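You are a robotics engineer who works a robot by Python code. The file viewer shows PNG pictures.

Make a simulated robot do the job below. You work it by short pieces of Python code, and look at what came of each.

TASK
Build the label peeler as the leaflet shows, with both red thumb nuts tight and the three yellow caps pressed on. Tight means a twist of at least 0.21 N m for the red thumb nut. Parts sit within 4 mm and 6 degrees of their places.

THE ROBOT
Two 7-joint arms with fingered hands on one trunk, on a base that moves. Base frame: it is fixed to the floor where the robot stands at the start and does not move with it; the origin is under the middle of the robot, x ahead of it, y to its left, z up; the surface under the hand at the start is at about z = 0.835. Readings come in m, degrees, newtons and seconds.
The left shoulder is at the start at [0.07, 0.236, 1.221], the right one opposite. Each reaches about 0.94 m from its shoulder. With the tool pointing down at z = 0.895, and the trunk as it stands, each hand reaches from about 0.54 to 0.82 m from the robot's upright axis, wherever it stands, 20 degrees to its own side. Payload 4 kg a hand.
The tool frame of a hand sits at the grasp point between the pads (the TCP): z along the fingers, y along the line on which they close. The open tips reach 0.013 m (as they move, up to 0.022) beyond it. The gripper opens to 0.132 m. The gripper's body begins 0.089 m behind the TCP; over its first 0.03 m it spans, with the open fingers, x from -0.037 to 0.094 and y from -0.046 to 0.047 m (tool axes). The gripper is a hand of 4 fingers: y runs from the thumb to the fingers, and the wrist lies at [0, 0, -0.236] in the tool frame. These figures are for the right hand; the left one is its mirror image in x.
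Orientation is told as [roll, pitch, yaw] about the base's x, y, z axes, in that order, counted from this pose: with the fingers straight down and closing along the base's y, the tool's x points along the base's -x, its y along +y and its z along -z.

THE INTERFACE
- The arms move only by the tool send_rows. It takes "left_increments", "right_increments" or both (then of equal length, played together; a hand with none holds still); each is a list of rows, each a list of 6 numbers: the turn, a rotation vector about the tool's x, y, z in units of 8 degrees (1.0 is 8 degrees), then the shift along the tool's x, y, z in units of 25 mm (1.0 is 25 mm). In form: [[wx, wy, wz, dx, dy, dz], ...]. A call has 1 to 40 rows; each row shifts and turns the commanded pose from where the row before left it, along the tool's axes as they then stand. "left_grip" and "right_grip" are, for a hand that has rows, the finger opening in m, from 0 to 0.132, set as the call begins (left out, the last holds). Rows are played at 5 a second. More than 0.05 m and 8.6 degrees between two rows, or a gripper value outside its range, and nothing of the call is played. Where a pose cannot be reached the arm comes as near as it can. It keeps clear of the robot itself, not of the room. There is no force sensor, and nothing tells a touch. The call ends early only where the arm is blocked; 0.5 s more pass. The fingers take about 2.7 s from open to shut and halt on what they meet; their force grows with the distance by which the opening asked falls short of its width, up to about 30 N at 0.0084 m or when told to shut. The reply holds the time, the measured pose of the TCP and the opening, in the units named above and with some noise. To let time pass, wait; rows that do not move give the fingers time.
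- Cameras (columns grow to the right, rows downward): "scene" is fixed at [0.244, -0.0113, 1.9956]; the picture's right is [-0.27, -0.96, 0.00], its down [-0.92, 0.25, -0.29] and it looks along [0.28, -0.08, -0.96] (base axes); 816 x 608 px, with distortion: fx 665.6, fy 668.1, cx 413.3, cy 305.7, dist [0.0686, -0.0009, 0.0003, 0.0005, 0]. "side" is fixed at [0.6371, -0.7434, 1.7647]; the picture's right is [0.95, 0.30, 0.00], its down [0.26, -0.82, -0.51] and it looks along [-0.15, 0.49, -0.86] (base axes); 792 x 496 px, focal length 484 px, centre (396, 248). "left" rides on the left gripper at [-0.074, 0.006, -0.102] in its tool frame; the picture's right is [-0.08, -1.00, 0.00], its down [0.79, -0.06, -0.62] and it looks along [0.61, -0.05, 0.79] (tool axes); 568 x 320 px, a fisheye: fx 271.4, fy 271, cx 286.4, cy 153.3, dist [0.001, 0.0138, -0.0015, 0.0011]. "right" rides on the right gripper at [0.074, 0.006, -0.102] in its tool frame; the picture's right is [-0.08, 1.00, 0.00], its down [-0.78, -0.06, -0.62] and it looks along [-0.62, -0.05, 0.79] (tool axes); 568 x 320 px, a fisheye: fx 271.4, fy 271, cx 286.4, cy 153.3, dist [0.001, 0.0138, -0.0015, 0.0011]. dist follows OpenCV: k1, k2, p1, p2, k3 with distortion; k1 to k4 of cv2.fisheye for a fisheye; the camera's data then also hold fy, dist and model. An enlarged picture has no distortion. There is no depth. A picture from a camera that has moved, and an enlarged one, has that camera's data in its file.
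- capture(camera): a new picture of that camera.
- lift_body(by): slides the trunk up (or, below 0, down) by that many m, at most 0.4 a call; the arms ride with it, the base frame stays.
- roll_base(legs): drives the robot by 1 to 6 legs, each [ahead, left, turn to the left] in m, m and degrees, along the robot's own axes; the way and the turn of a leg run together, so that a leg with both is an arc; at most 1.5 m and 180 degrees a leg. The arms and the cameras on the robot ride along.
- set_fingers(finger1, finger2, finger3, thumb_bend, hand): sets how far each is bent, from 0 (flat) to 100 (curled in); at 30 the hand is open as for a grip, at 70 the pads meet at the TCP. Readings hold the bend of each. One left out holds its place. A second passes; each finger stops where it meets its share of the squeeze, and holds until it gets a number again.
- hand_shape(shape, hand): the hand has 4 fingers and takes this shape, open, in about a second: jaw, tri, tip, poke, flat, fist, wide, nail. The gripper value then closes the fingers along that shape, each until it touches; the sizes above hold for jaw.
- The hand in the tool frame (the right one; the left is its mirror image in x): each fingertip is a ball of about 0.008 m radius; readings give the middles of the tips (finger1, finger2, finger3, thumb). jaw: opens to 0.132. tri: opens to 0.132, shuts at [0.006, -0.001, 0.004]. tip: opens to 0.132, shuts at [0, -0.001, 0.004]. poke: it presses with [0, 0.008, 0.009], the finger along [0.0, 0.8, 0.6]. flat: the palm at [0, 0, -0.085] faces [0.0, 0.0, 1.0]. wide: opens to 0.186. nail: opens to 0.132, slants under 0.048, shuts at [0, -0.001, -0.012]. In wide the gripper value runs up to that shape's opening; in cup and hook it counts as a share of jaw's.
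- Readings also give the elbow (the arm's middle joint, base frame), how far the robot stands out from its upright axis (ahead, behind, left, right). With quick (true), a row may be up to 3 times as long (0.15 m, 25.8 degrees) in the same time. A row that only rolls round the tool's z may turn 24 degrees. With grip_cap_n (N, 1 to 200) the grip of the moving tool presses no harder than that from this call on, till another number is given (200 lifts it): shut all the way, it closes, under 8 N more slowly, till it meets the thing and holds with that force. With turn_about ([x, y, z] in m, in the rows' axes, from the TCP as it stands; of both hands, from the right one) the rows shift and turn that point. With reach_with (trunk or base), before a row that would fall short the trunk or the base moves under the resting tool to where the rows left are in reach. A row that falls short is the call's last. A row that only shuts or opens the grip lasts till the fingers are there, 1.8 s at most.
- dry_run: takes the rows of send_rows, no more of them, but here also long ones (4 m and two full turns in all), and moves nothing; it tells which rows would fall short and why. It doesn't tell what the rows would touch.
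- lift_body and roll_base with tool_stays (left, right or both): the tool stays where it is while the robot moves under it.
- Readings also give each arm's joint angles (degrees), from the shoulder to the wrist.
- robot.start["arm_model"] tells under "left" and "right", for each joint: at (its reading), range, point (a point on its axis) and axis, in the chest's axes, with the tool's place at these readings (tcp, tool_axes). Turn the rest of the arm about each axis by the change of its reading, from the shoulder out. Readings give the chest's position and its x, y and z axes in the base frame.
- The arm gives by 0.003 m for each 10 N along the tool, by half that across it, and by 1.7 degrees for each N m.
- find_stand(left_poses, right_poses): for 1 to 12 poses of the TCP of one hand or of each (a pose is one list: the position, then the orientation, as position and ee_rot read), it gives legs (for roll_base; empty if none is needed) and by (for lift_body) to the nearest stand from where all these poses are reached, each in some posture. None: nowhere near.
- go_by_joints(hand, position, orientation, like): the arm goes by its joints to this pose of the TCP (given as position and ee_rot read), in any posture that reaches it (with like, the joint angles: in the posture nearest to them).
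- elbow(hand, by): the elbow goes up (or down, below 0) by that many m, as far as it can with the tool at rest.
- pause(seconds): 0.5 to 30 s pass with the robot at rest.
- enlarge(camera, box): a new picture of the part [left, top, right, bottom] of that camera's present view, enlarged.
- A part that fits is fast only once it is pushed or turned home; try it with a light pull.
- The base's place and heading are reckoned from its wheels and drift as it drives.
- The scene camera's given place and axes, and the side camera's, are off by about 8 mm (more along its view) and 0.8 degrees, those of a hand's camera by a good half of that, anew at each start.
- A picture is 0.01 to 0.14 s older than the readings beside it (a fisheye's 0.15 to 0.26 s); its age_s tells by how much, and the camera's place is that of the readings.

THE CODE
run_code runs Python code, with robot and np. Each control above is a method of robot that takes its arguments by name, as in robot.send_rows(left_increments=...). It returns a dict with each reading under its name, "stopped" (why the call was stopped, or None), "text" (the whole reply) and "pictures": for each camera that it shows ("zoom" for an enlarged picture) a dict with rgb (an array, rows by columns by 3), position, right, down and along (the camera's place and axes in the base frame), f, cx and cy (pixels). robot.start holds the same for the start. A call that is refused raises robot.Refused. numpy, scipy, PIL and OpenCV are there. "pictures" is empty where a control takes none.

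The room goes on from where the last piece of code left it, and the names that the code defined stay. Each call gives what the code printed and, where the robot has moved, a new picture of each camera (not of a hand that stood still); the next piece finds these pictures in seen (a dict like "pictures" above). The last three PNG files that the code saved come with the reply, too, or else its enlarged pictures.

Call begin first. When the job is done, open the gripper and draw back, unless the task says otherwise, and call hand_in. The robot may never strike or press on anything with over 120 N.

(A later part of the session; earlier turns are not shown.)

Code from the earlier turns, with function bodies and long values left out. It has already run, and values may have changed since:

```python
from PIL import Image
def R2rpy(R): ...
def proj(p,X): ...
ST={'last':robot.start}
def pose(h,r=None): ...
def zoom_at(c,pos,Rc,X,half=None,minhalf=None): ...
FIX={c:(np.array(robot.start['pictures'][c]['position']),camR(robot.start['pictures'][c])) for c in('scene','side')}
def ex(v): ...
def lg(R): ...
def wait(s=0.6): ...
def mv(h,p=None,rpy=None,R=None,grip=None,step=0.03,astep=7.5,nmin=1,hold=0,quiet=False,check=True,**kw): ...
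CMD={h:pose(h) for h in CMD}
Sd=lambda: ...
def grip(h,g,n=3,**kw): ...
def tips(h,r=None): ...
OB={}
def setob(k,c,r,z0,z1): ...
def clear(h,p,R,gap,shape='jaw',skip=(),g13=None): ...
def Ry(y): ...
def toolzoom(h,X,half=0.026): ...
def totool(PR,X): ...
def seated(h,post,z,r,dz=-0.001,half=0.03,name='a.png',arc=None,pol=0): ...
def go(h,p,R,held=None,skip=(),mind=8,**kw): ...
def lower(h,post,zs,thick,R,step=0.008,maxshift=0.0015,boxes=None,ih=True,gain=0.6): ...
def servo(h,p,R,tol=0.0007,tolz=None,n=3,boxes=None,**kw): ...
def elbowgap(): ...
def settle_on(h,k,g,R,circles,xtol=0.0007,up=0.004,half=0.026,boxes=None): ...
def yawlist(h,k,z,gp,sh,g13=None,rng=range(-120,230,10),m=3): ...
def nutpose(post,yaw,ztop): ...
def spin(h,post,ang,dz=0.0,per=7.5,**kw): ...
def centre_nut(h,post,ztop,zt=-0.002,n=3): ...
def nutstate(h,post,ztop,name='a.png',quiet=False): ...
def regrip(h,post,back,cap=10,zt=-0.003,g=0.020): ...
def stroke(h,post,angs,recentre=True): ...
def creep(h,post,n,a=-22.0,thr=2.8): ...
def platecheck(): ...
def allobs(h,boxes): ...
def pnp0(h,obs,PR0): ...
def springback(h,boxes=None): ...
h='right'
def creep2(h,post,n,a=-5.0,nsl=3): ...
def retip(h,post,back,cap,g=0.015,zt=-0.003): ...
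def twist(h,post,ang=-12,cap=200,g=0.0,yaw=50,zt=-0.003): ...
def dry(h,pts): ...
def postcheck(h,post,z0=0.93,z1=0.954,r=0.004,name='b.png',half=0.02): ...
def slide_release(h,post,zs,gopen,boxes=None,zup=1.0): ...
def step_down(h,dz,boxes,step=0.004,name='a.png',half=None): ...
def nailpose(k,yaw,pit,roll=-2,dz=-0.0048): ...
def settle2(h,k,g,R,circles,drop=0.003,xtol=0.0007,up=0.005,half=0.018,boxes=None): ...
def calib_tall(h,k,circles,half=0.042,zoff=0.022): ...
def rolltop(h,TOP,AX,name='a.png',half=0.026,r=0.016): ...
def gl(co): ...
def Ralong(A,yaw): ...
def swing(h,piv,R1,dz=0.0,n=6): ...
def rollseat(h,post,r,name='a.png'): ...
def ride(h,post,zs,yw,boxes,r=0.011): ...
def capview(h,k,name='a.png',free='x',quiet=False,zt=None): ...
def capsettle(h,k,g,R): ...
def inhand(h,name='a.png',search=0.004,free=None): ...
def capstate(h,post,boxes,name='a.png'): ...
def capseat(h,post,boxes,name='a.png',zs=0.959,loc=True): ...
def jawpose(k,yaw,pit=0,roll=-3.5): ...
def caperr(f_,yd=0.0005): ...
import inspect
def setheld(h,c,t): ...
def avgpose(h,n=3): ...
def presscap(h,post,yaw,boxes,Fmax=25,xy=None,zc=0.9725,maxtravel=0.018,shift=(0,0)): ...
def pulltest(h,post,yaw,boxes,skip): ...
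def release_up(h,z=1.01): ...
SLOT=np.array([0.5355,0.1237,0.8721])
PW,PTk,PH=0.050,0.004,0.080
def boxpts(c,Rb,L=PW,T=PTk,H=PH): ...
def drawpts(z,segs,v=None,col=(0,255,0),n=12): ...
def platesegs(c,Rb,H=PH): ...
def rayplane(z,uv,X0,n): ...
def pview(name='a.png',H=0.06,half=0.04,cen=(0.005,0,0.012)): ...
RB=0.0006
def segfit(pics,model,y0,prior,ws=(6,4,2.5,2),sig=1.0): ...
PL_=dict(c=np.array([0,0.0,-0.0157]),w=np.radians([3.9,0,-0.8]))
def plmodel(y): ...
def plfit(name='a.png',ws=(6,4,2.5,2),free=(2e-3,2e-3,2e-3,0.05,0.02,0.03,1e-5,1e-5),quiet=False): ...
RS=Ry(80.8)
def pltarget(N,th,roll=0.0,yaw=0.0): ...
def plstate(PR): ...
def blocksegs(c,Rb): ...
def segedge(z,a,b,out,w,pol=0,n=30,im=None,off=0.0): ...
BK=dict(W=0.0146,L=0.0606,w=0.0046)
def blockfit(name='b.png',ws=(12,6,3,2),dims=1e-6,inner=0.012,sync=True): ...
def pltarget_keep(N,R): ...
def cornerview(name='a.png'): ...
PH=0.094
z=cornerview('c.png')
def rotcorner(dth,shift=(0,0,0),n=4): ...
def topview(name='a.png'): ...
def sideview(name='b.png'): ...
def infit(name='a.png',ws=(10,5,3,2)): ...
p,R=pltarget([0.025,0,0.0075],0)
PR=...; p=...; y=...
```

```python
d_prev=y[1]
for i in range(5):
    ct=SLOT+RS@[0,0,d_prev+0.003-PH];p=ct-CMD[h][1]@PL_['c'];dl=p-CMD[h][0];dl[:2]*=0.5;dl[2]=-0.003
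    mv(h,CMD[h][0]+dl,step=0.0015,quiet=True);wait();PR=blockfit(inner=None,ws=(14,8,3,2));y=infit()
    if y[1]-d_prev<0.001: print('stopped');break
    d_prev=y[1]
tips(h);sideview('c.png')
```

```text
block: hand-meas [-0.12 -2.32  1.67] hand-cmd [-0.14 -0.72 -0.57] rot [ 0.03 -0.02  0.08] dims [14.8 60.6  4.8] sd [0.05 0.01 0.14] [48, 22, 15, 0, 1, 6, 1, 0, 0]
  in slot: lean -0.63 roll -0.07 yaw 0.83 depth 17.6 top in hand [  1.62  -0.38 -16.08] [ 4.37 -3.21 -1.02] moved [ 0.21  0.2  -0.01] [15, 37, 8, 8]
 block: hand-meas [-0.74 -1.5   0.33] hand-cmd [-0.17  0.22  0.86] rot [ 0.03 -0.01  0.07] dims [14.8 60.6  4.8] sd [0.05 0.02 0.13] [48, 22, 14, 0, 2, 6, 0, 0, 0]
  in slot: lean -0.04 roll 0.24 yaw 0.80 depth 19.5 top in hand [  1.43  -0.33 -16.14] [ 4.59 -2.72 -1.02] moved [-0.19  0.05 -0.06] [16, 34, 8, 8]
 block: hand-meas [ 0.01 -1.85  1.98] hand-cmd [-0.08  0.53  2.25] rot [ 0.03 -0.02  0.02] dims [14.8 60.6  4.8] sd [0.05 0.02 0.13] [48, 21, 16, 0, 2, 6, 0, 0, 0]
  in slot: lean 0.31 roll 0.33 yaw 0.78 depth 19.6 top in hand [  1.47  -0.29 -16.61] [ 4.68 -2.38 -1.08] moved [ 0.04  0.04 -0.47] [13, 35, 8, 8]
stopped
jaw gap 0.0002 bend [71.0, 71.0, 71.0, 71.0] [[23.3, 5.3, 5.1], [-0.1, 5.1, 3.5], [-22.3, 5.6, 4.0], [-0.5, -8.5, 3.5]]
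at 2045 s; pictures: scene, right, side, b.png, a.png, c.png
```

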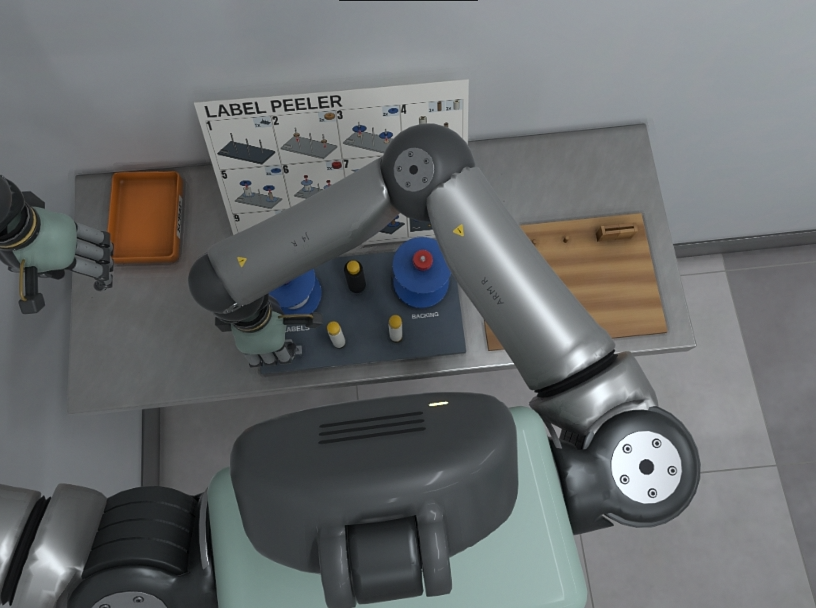

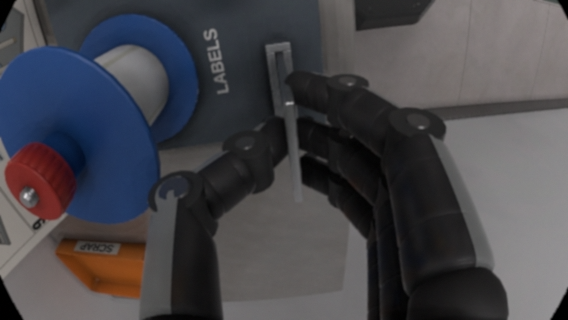

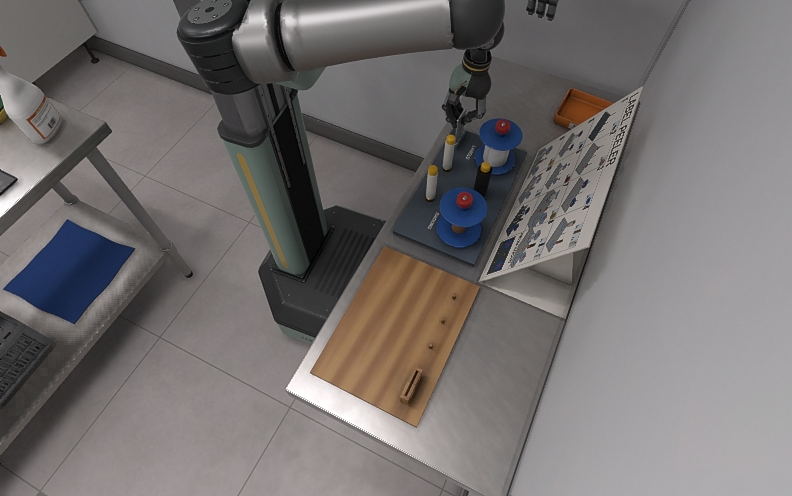

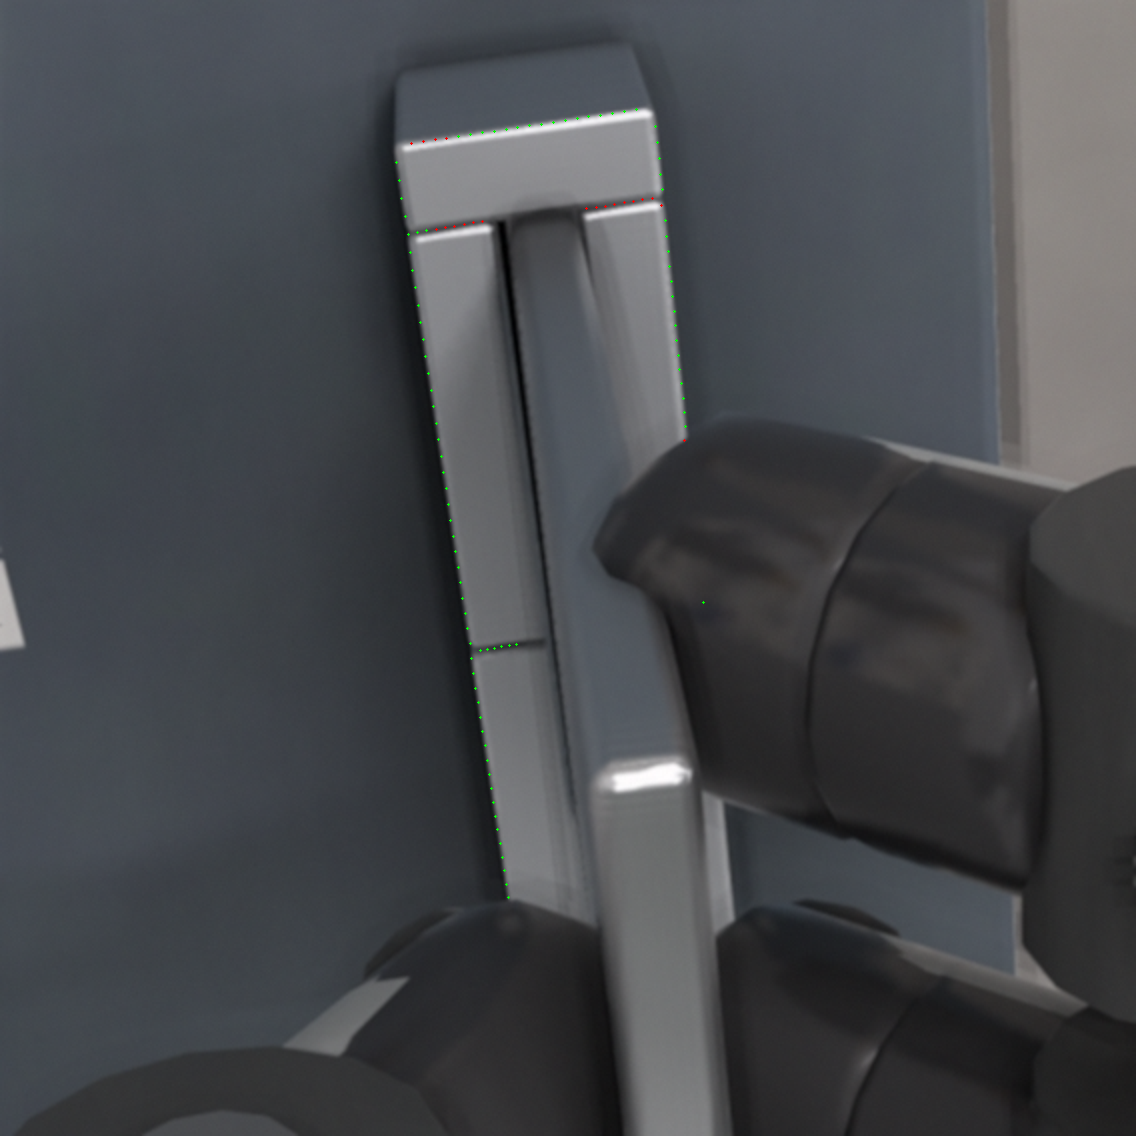

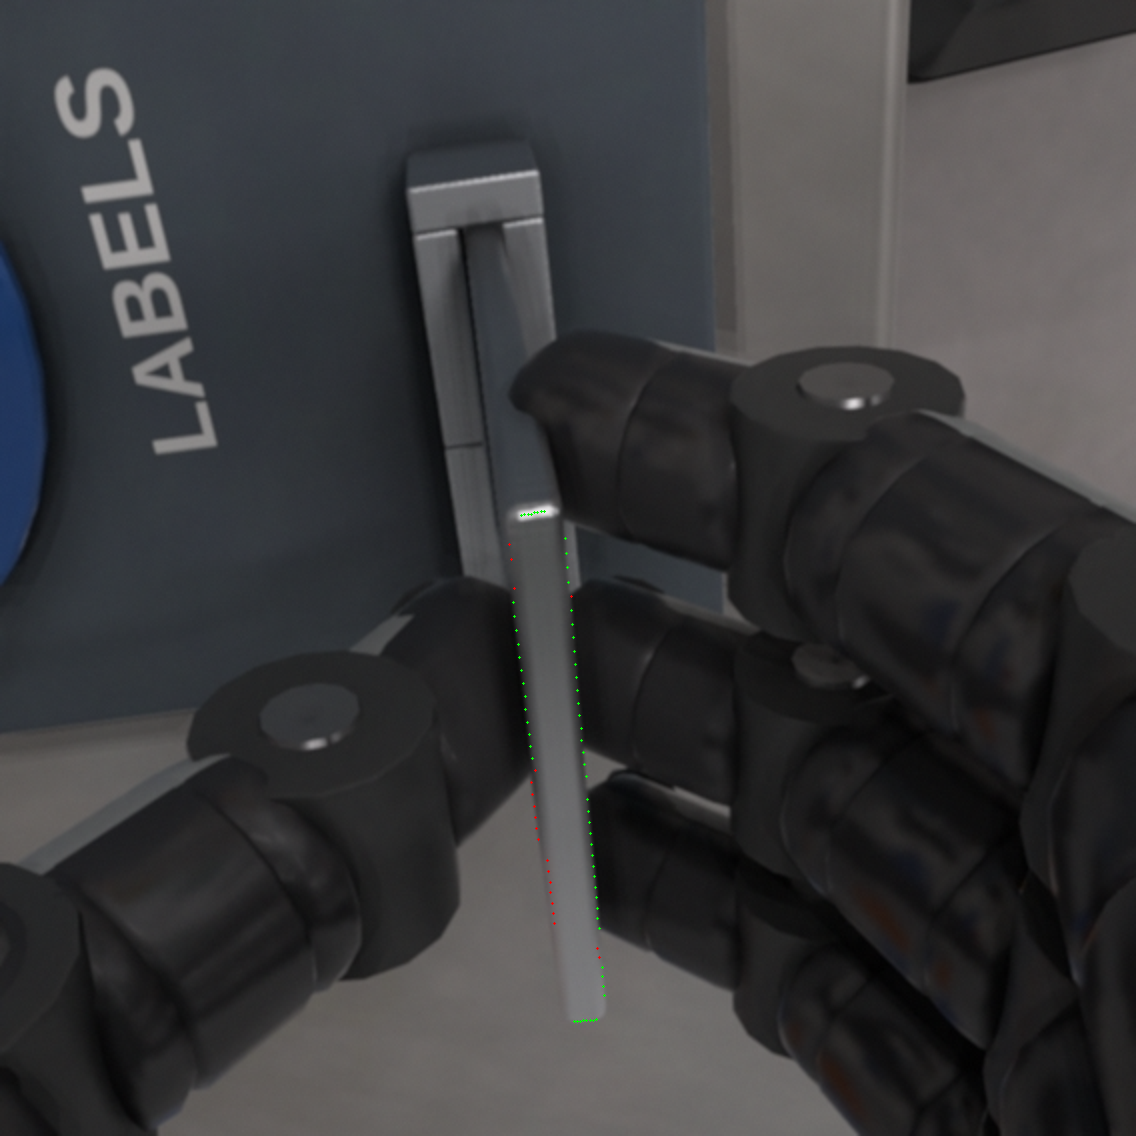

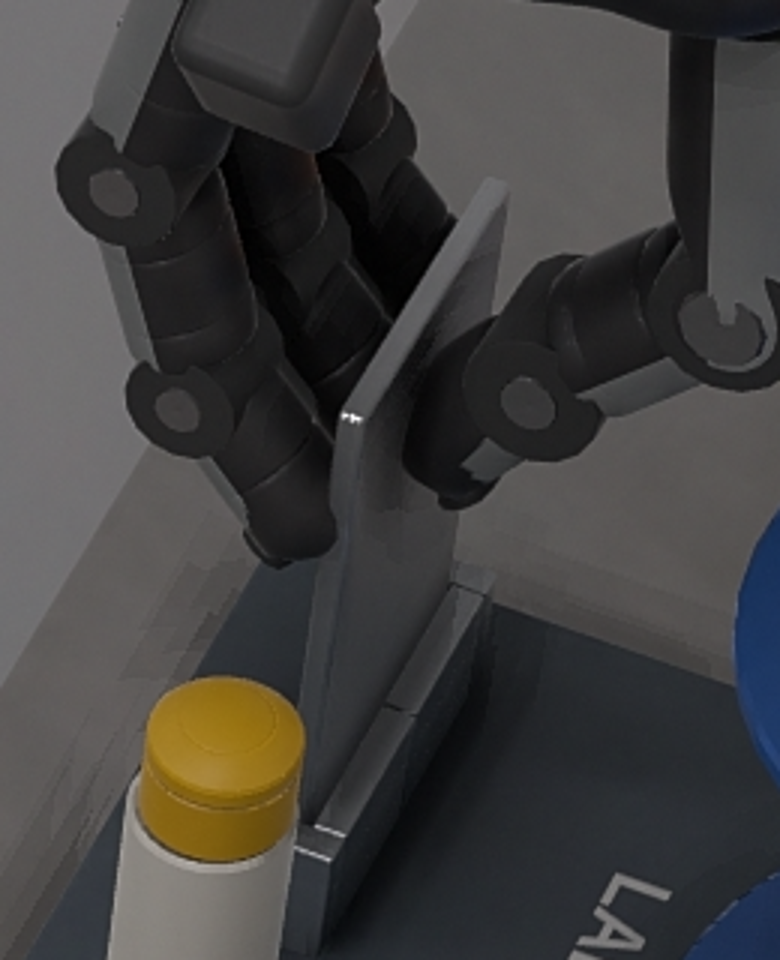

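```python
for i in range(2):
    mv(h,CMD[h][0]+[0,0,-0.0025],step=0.0013,quiet=True);wait();PR=blockfit(inner=None,ws=(14,8,3,2));y=infit()
tips(h)
```

```text
block: hand-meas [ 0.07 -1.86  1.93] hand-cmd [0.26 0.09 2.05] rot [ 0.03 -0.02  0.11] dims [14.8 60.6  4.8] sd [0.05 0.01 0.13] [48, 21, 12, 0, 1, 6, 0, 0, 0]
  in slot: lean 0.36 roll 0.18 yaw 0.80 depth 19.6 top in hand [  1.56  -0.27 -17.08] [ 4.53 -2.33 -1.07] moved [ 0.09  0.02 -0.47] [15, 34, 8, 8]
 block: hand-meas [-0.86 -1.46  1.01] hand-cmd [0.27 0.19 0.48] rot [ 0.03 -0.02  0.1 ] dims [14.8 60.6  4.8] sd [0.05 0.02 0.13] [47, 21, 16, 0, 1, 6, 0, 0, 0]
  in slot: lean 0.38 roll 0.02 yaw 0.82 depth 19.5 top in hand [  1.87  -0.14 -19.15] [ 4.38 -2.31 -1.06] moved [ 0.31  0.13 -2.07] [13, 29, 8, 8]
jaw gap 0.0002 bend [71.0, 71.0, 71.0, 70.0] [[23.3, 5.3, 5.1], [-0.1, 5.1, 3.5], [-22.3, 5.6, 4.0], [-0.3, -7.8, 2.2]]
at 2047 s; pictures: scene, side, b.png, a.png
```

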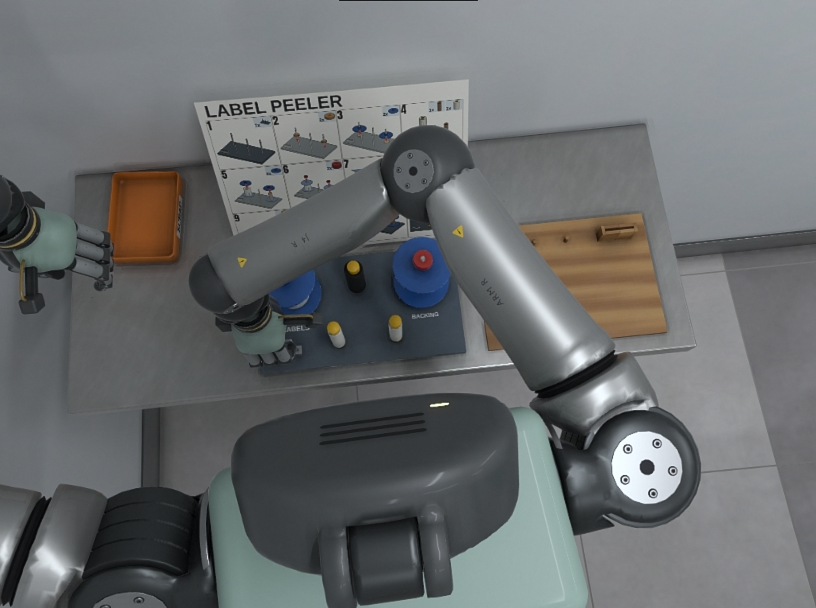

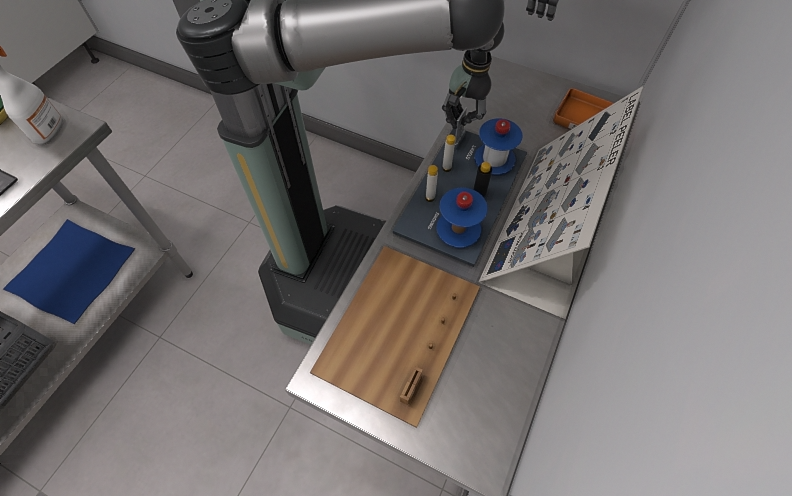

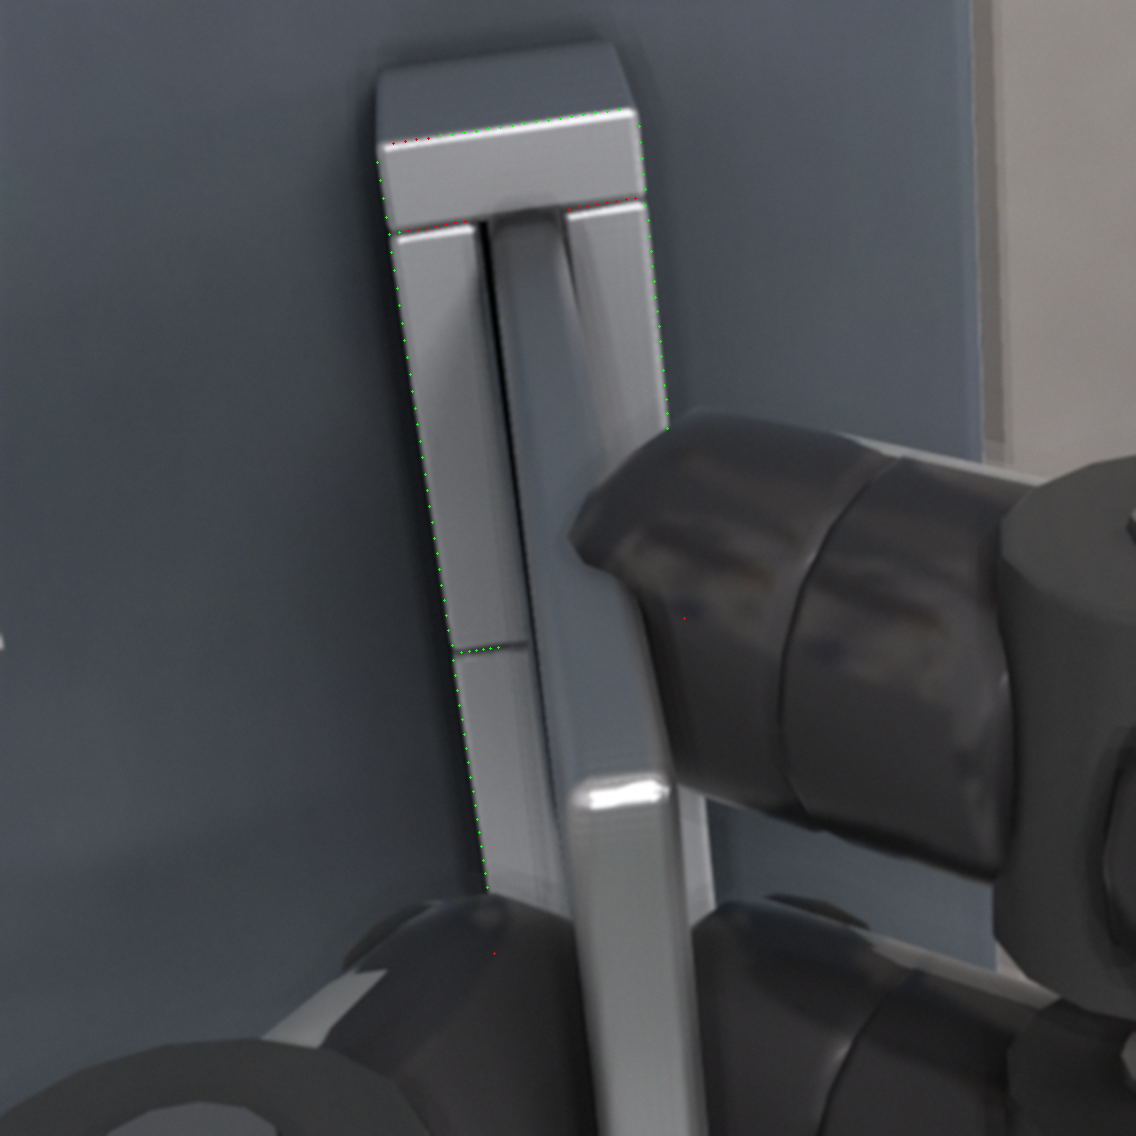

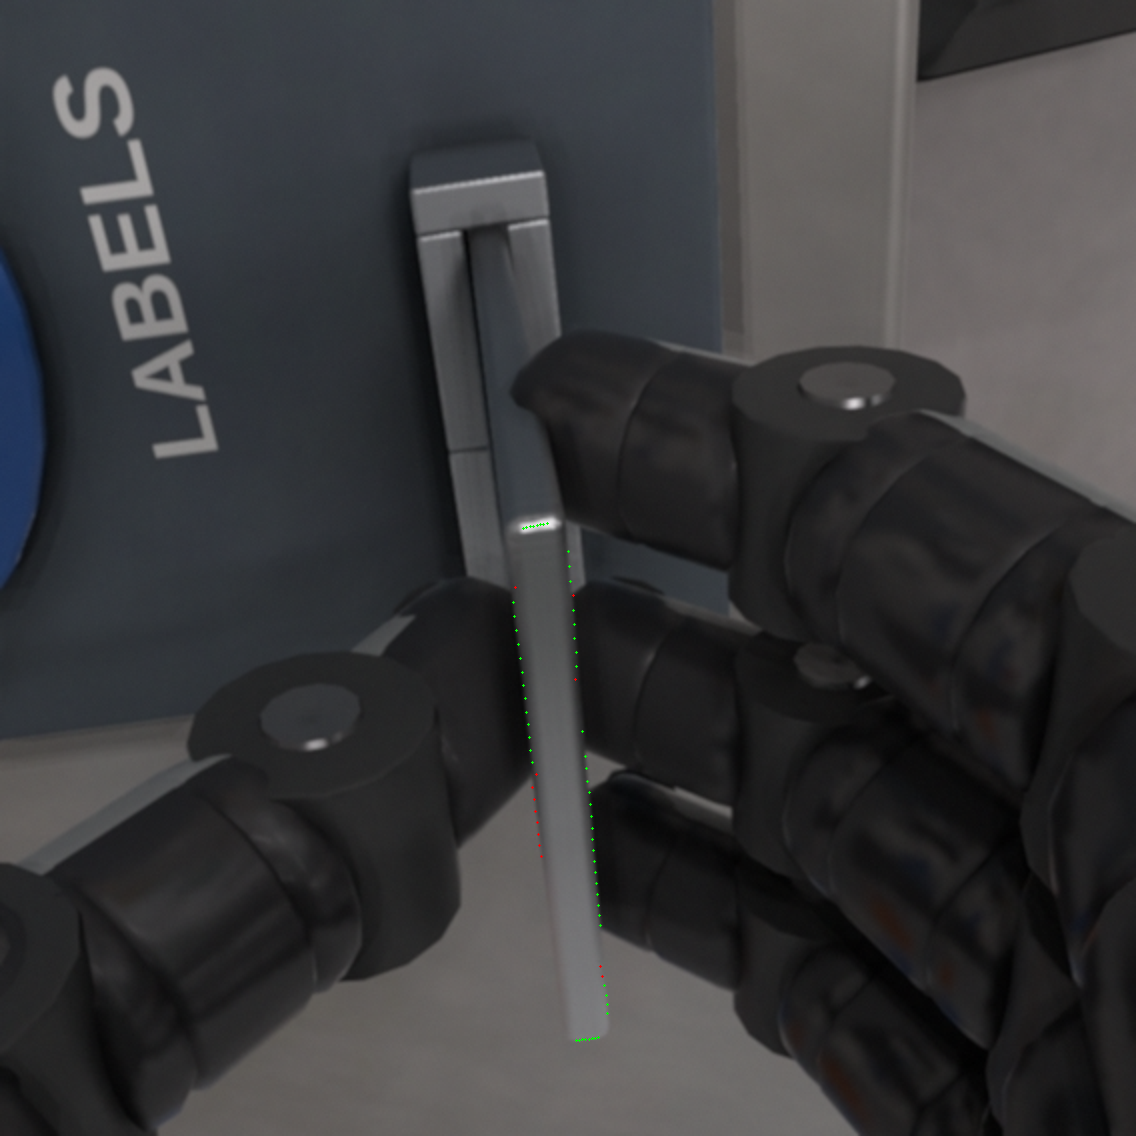

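```python
mv(h,CMD[h][0]+[0,0,0.0042],step=0.0015,quiet=True);wait();PR=blockfit(inner=None,ws=(14,8,3,2));y=infit()
grip(h,0.016,1);wait(1);tips(h);PR=blockfit(inner=None,ws=(14,8,3,2));y=infit();print(clear(h,*PR,0.016,'jaw'))
```

```text
block: hand-meas [-1.64 -2.15  0.52] hand-cmd [-0.58 -0.39 -3.49] rot [ 0.02 -0.02  0.07] dims [14.8 60.6  4.8] sd [0.05 0.02 0.13] [47, 23, 15, 0, 2, 6, 1, 0, 0]
  in slot: lean 0.21 roll 0.41 yaw 0.72 depth 19.6 top in hand [  1.59  -0.02 -18.39] [ 4.76 -2.47 -1.09] moved [-0.27  0.12  0.75] [11, 28, 8, 8]
jaw gap 0.016 bend [65.0, 65.0, 65.0, 65.0] [[23.2, 15.8, 5.2], [-0.7, 15.9, 4.3], [-22.7, 16.9, 6.5], [-0.3, -19.1, 2.6]]
 block: hand-meas [-0.4  -1.13  1.62] hand-cmd [-0.06  0.22 -1.8 ] rot [ 0.04 -0.01  0.03] dims [14.8 60.6  4.8] sd [0.04 0.01 0.1 ] [60, 39, 13, 6, 2, 6, 2, 6, 4]
  in slot: lean 0.29 roll -0.06 yaw -0.23 depth 19.5 top in hand [  1.77  -0.33 -20.24] [ 4.34 -2.35 -2.09] moved [ 0.18 -0.31 -1.84] [28, 12, 8, 8]
(np.float64(9.4), 'dL2')
at 2051 s; pictures: scene, right, side, b.png, a.png
```

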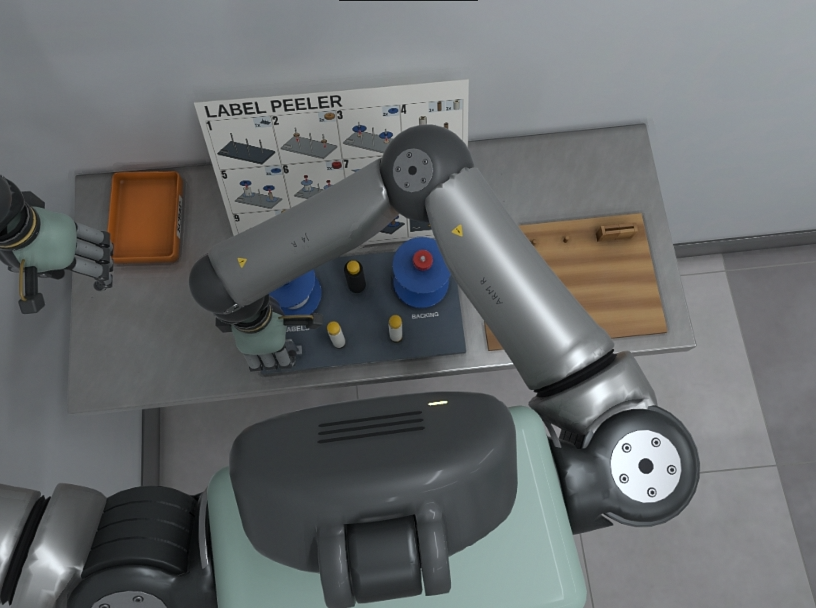

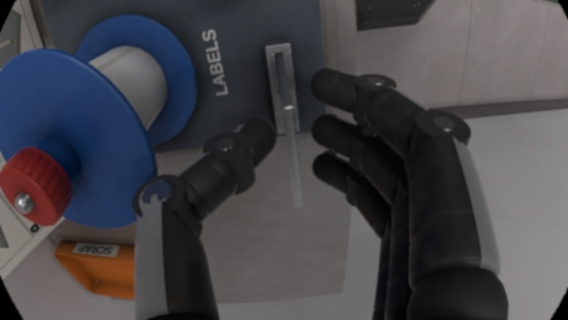

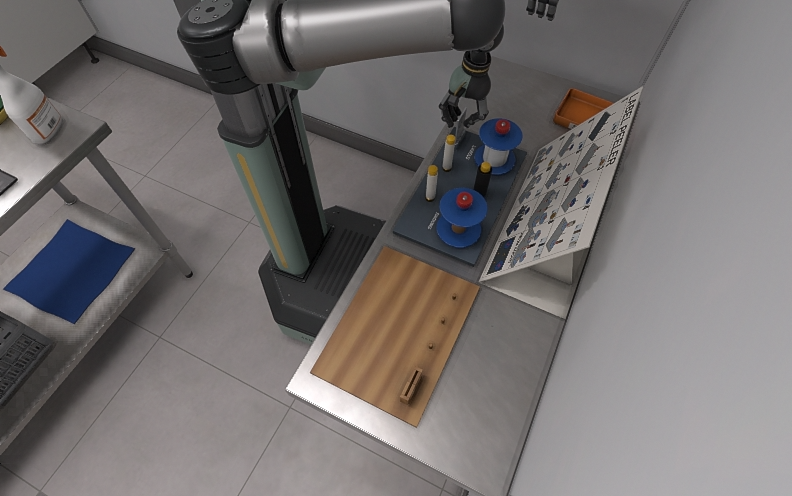

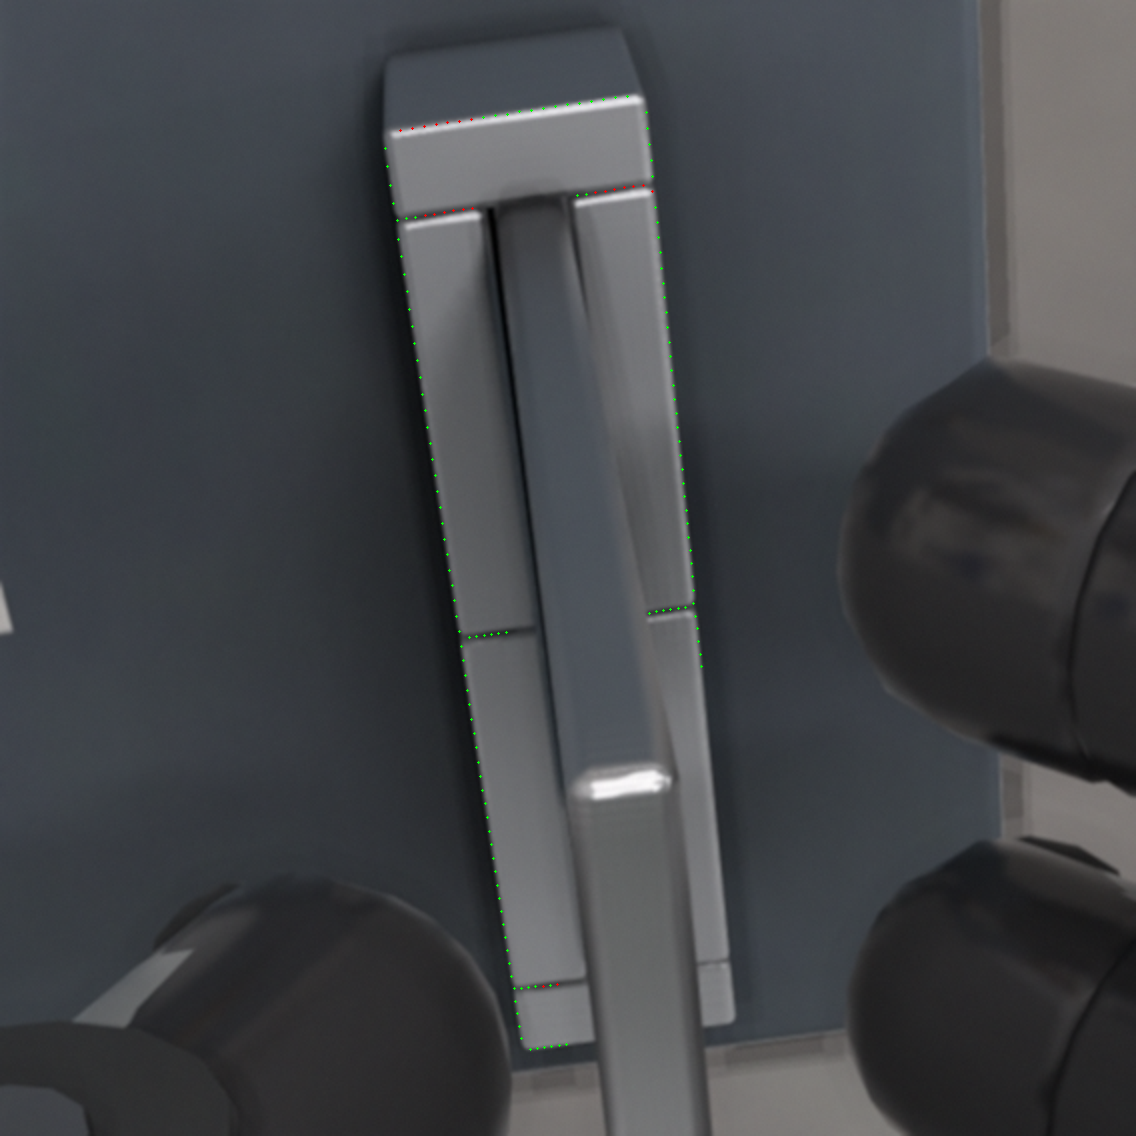

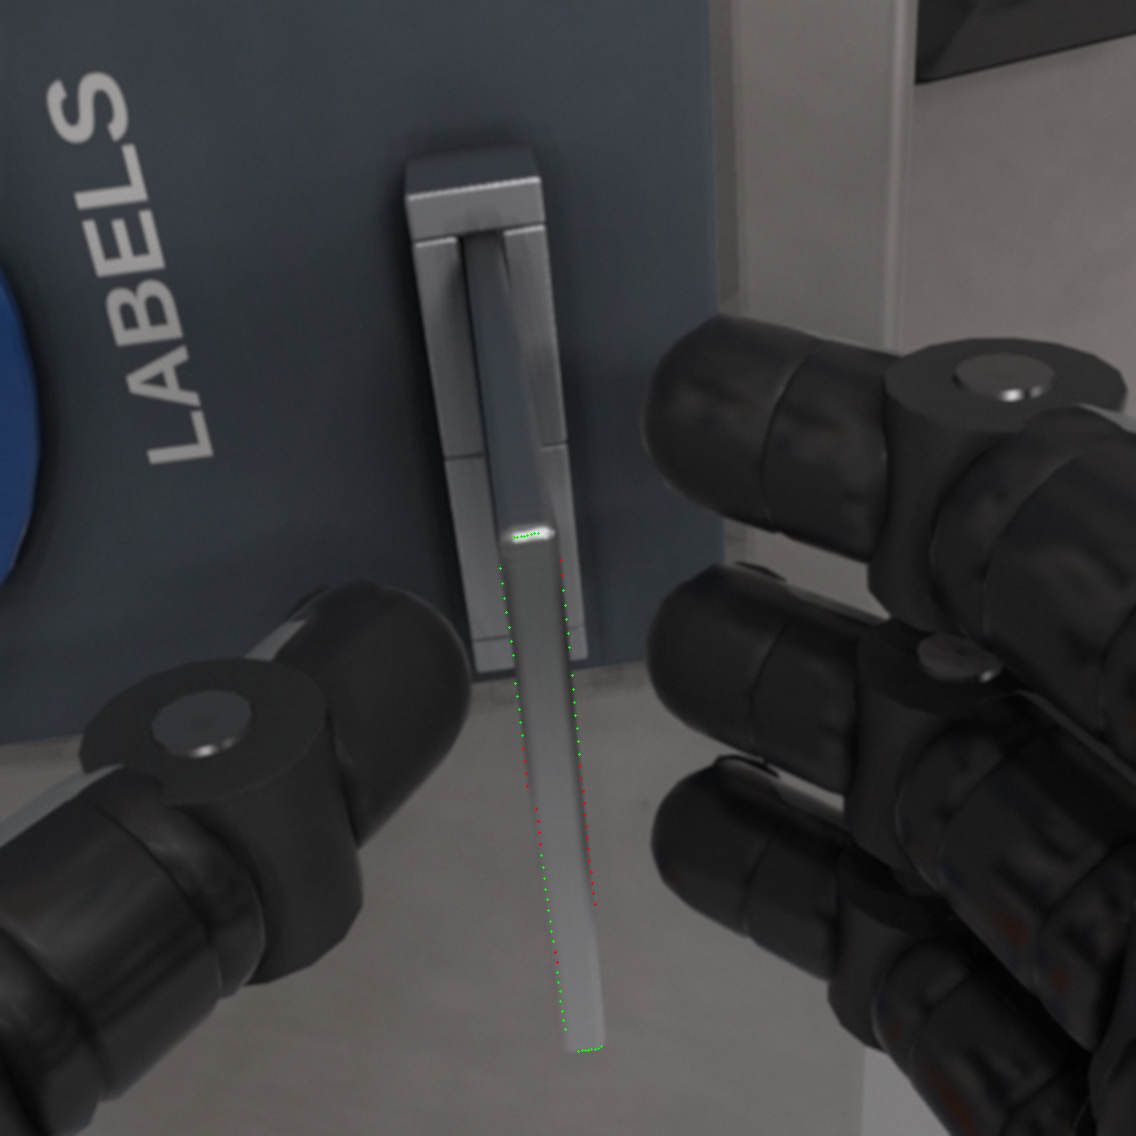

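```python
mv(h,CMD[h][0]+[0,0,0.035],step=0.005,quiet=True);wait()
for i,x_ in enumerate(np.linspace(-0.023,0.023,11)): setob('peelS%d'%i,SLOT+RS@[x_,0,0],0.003,0.85,0.947)
mv(h,CMD[h][0]+[0,0,0.05],step=0.012,quiet=True);wait();CMD[h]=pose(h)
R=Ry(80.8)
go(h,[0.5355,0.1237,1.07],R,step=0.015)
go(h,[0.53,-0.07,1.075],R,step=0.025)
go(h,[0.555,-0.30,1.085],R,step=0.025)
go(h,[0.56,-0.47,1.10],Ry(60),step=0.025)
grip(h,0.10,1,grip_cap_n=200);wait(1)
z=zoom_at('scene',*FIX['scene'],[0.58,-0.01,0.91],half=0.14);Image.fromarray(z['rgb']).save('a.png')
z=zoom_at('side',*FIX['side'],[0.58,-0.01,0.91],half=0.17);Image.fromarray(z['rgb']).save('b.png')
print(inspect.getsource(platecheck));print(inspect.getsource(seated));print({k_:OB[k_] for k_ in['corkA','corkB','dR1','dL1','roll','core','dL2','dR2','nutL','nutR','blk','whA','whB']})
```

```text
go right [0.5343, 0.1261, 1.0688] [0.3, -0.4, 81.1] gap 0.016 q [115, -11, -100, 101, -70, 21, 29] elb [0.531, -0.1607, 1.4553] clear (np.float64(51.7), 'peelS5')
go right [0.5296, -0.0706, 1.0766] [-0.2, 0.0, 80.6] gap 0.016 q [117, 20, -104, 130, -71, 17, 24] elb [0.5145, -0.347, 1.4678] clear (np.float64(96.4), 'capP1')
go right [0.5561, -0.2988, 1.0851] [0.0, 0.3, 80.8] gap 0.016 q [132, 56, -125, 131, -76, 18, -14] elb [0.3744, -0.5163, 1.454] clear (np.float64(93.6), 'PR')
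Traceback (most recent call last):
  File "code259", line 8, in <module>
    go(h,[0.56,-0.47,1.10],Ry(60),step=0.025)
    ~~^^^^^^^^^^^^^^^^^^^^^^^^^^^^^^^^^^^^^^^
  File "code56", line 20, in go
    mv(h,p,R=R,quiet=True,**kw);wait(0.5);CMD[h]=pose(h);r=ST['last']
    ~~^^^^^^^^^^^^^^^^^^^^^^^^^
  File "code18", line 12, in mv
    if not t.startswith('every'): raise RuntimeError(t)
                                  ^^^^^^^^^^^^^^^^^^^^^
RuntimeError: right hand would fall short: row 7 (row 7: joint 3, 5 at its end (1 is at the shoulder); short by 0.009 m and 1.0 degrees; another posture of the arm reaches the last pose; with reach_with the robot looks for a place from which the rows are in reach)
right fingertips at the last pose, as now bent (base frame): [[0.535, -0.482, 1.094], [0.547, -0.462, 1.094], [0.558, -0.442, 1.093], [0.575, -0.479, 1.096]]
at 2064 s; pictures: scene, right, side
```

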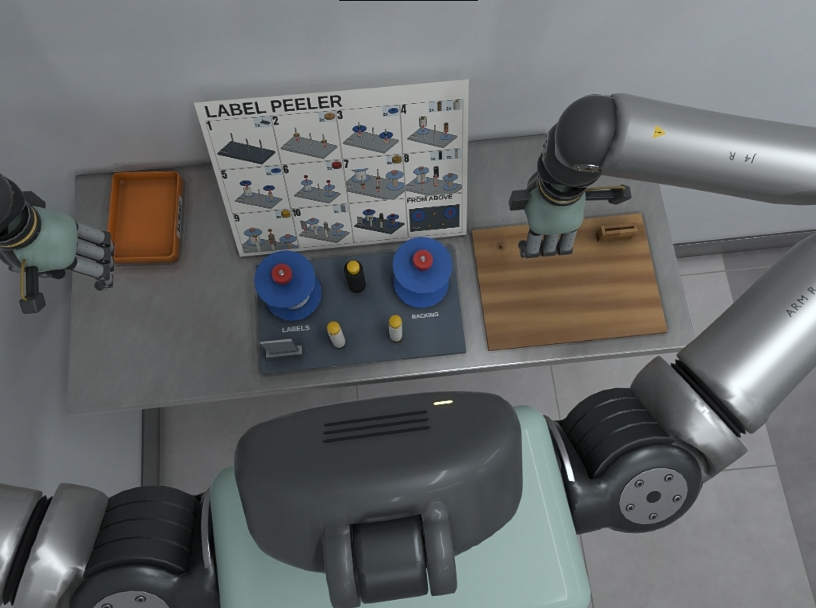

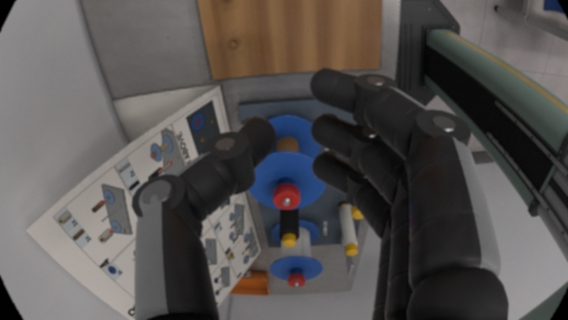

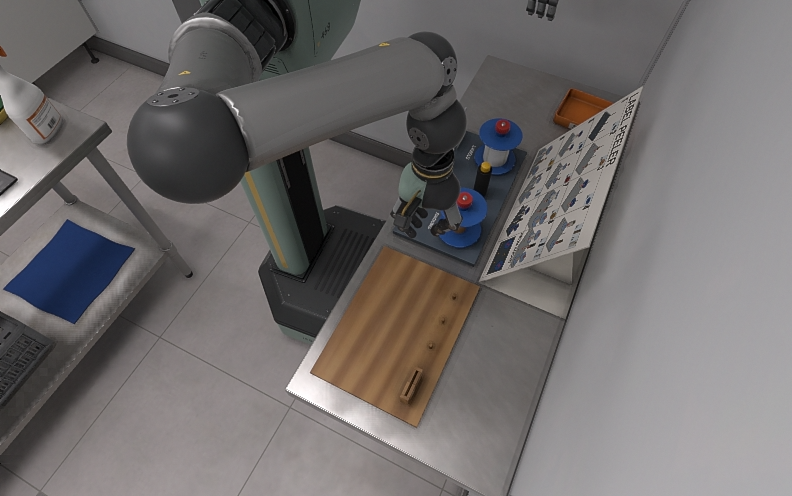

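```python
go(h,[0.596,-0.48,1.03],Ry(80.8),step=0.025)
grip(h,0.10,1,grip_cap_n=200);wait(2)
z=zoom_at('scene',*FIX['scene'],[0.58,-0.01,0.91],half=0.14);Image.fromarray(z['rgb']).resize((1224,912),Image.BICUBIC).save('a.png')
z=zoom_at('side',*FIX['side'],[0.58,-0.01,0.91],half=0.17);Image.fromarray(z['rgb']).resize((1188,744),Image.BICUBIC).save('b.png')
z=robot.enlarge(camera='scene',box=[190,76,474,260])['pictures']['zoom'];Image.fromarray(z['rgb']).resize((z['rgb'].shape[1]*2,z['rgb'].shape[0]*2),Image.BICUBIC).save('c.png')
print({k_:OB[k_] for k_ in['corkA','corkB','dR1','dL1','roll','core','dL2','dR2','nutL','nutR','blk','whA','whB']})
```

```text
go right [0.596, -0.4802, 1.0309] [0.0, 0.0, 80.7] gap 0.016 q [130, 69, -137, 106, -78, 11, -53] elb [0.3249, -0.5595, 1.3971] clear (np.float64(141.5), 'hold0')
{'corkA': (array([0.6364, 0.0874]), 0.02, 0.85, 0.861), 'corkB': (array([ 0.5996, -0.1396]), 0.02, 0.85, 0.861), 'dR1': (array([ 0.5996, -0.1396]), 0.05, 0.85, 0.864), 'dL1': (array([0.6364, 0.0874]), 0.05, 0.85, 0.864), 'roll': (array([0.6364, 0.0874]), 0.029, 0.85, 0.943), 'core': (array([ 0.5996, -0.1396]), 0.016, 0.85, 0.943), 'dL2': (array([0.6364, 0.0874]), 0.05, 0.94, 0.9455), 'dR2': (array([ 0.5996, -0.1396]), 0.05, 0.94, 0.9455), 'nutL': (array([0.6364, 0.0874]), 0.0165, 0.96, 0.975), 'nutR': (array([ 0.5996, -0.1396]), 0.0165, 0.96, 0.975), 'blk': (array([ 0.623 , -0.0268]), 0.016, 0.85, 0.946), 'whA': (array([0.5307, 0.0287]), 0.011, 0.85, 0.946), 'whB': (array([ 0.5148, -0.07  ]), 0.011, 0.85, 0.946)}
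at 2071 s; pictures: scene, right, side, a.png, b.png, c.png
```

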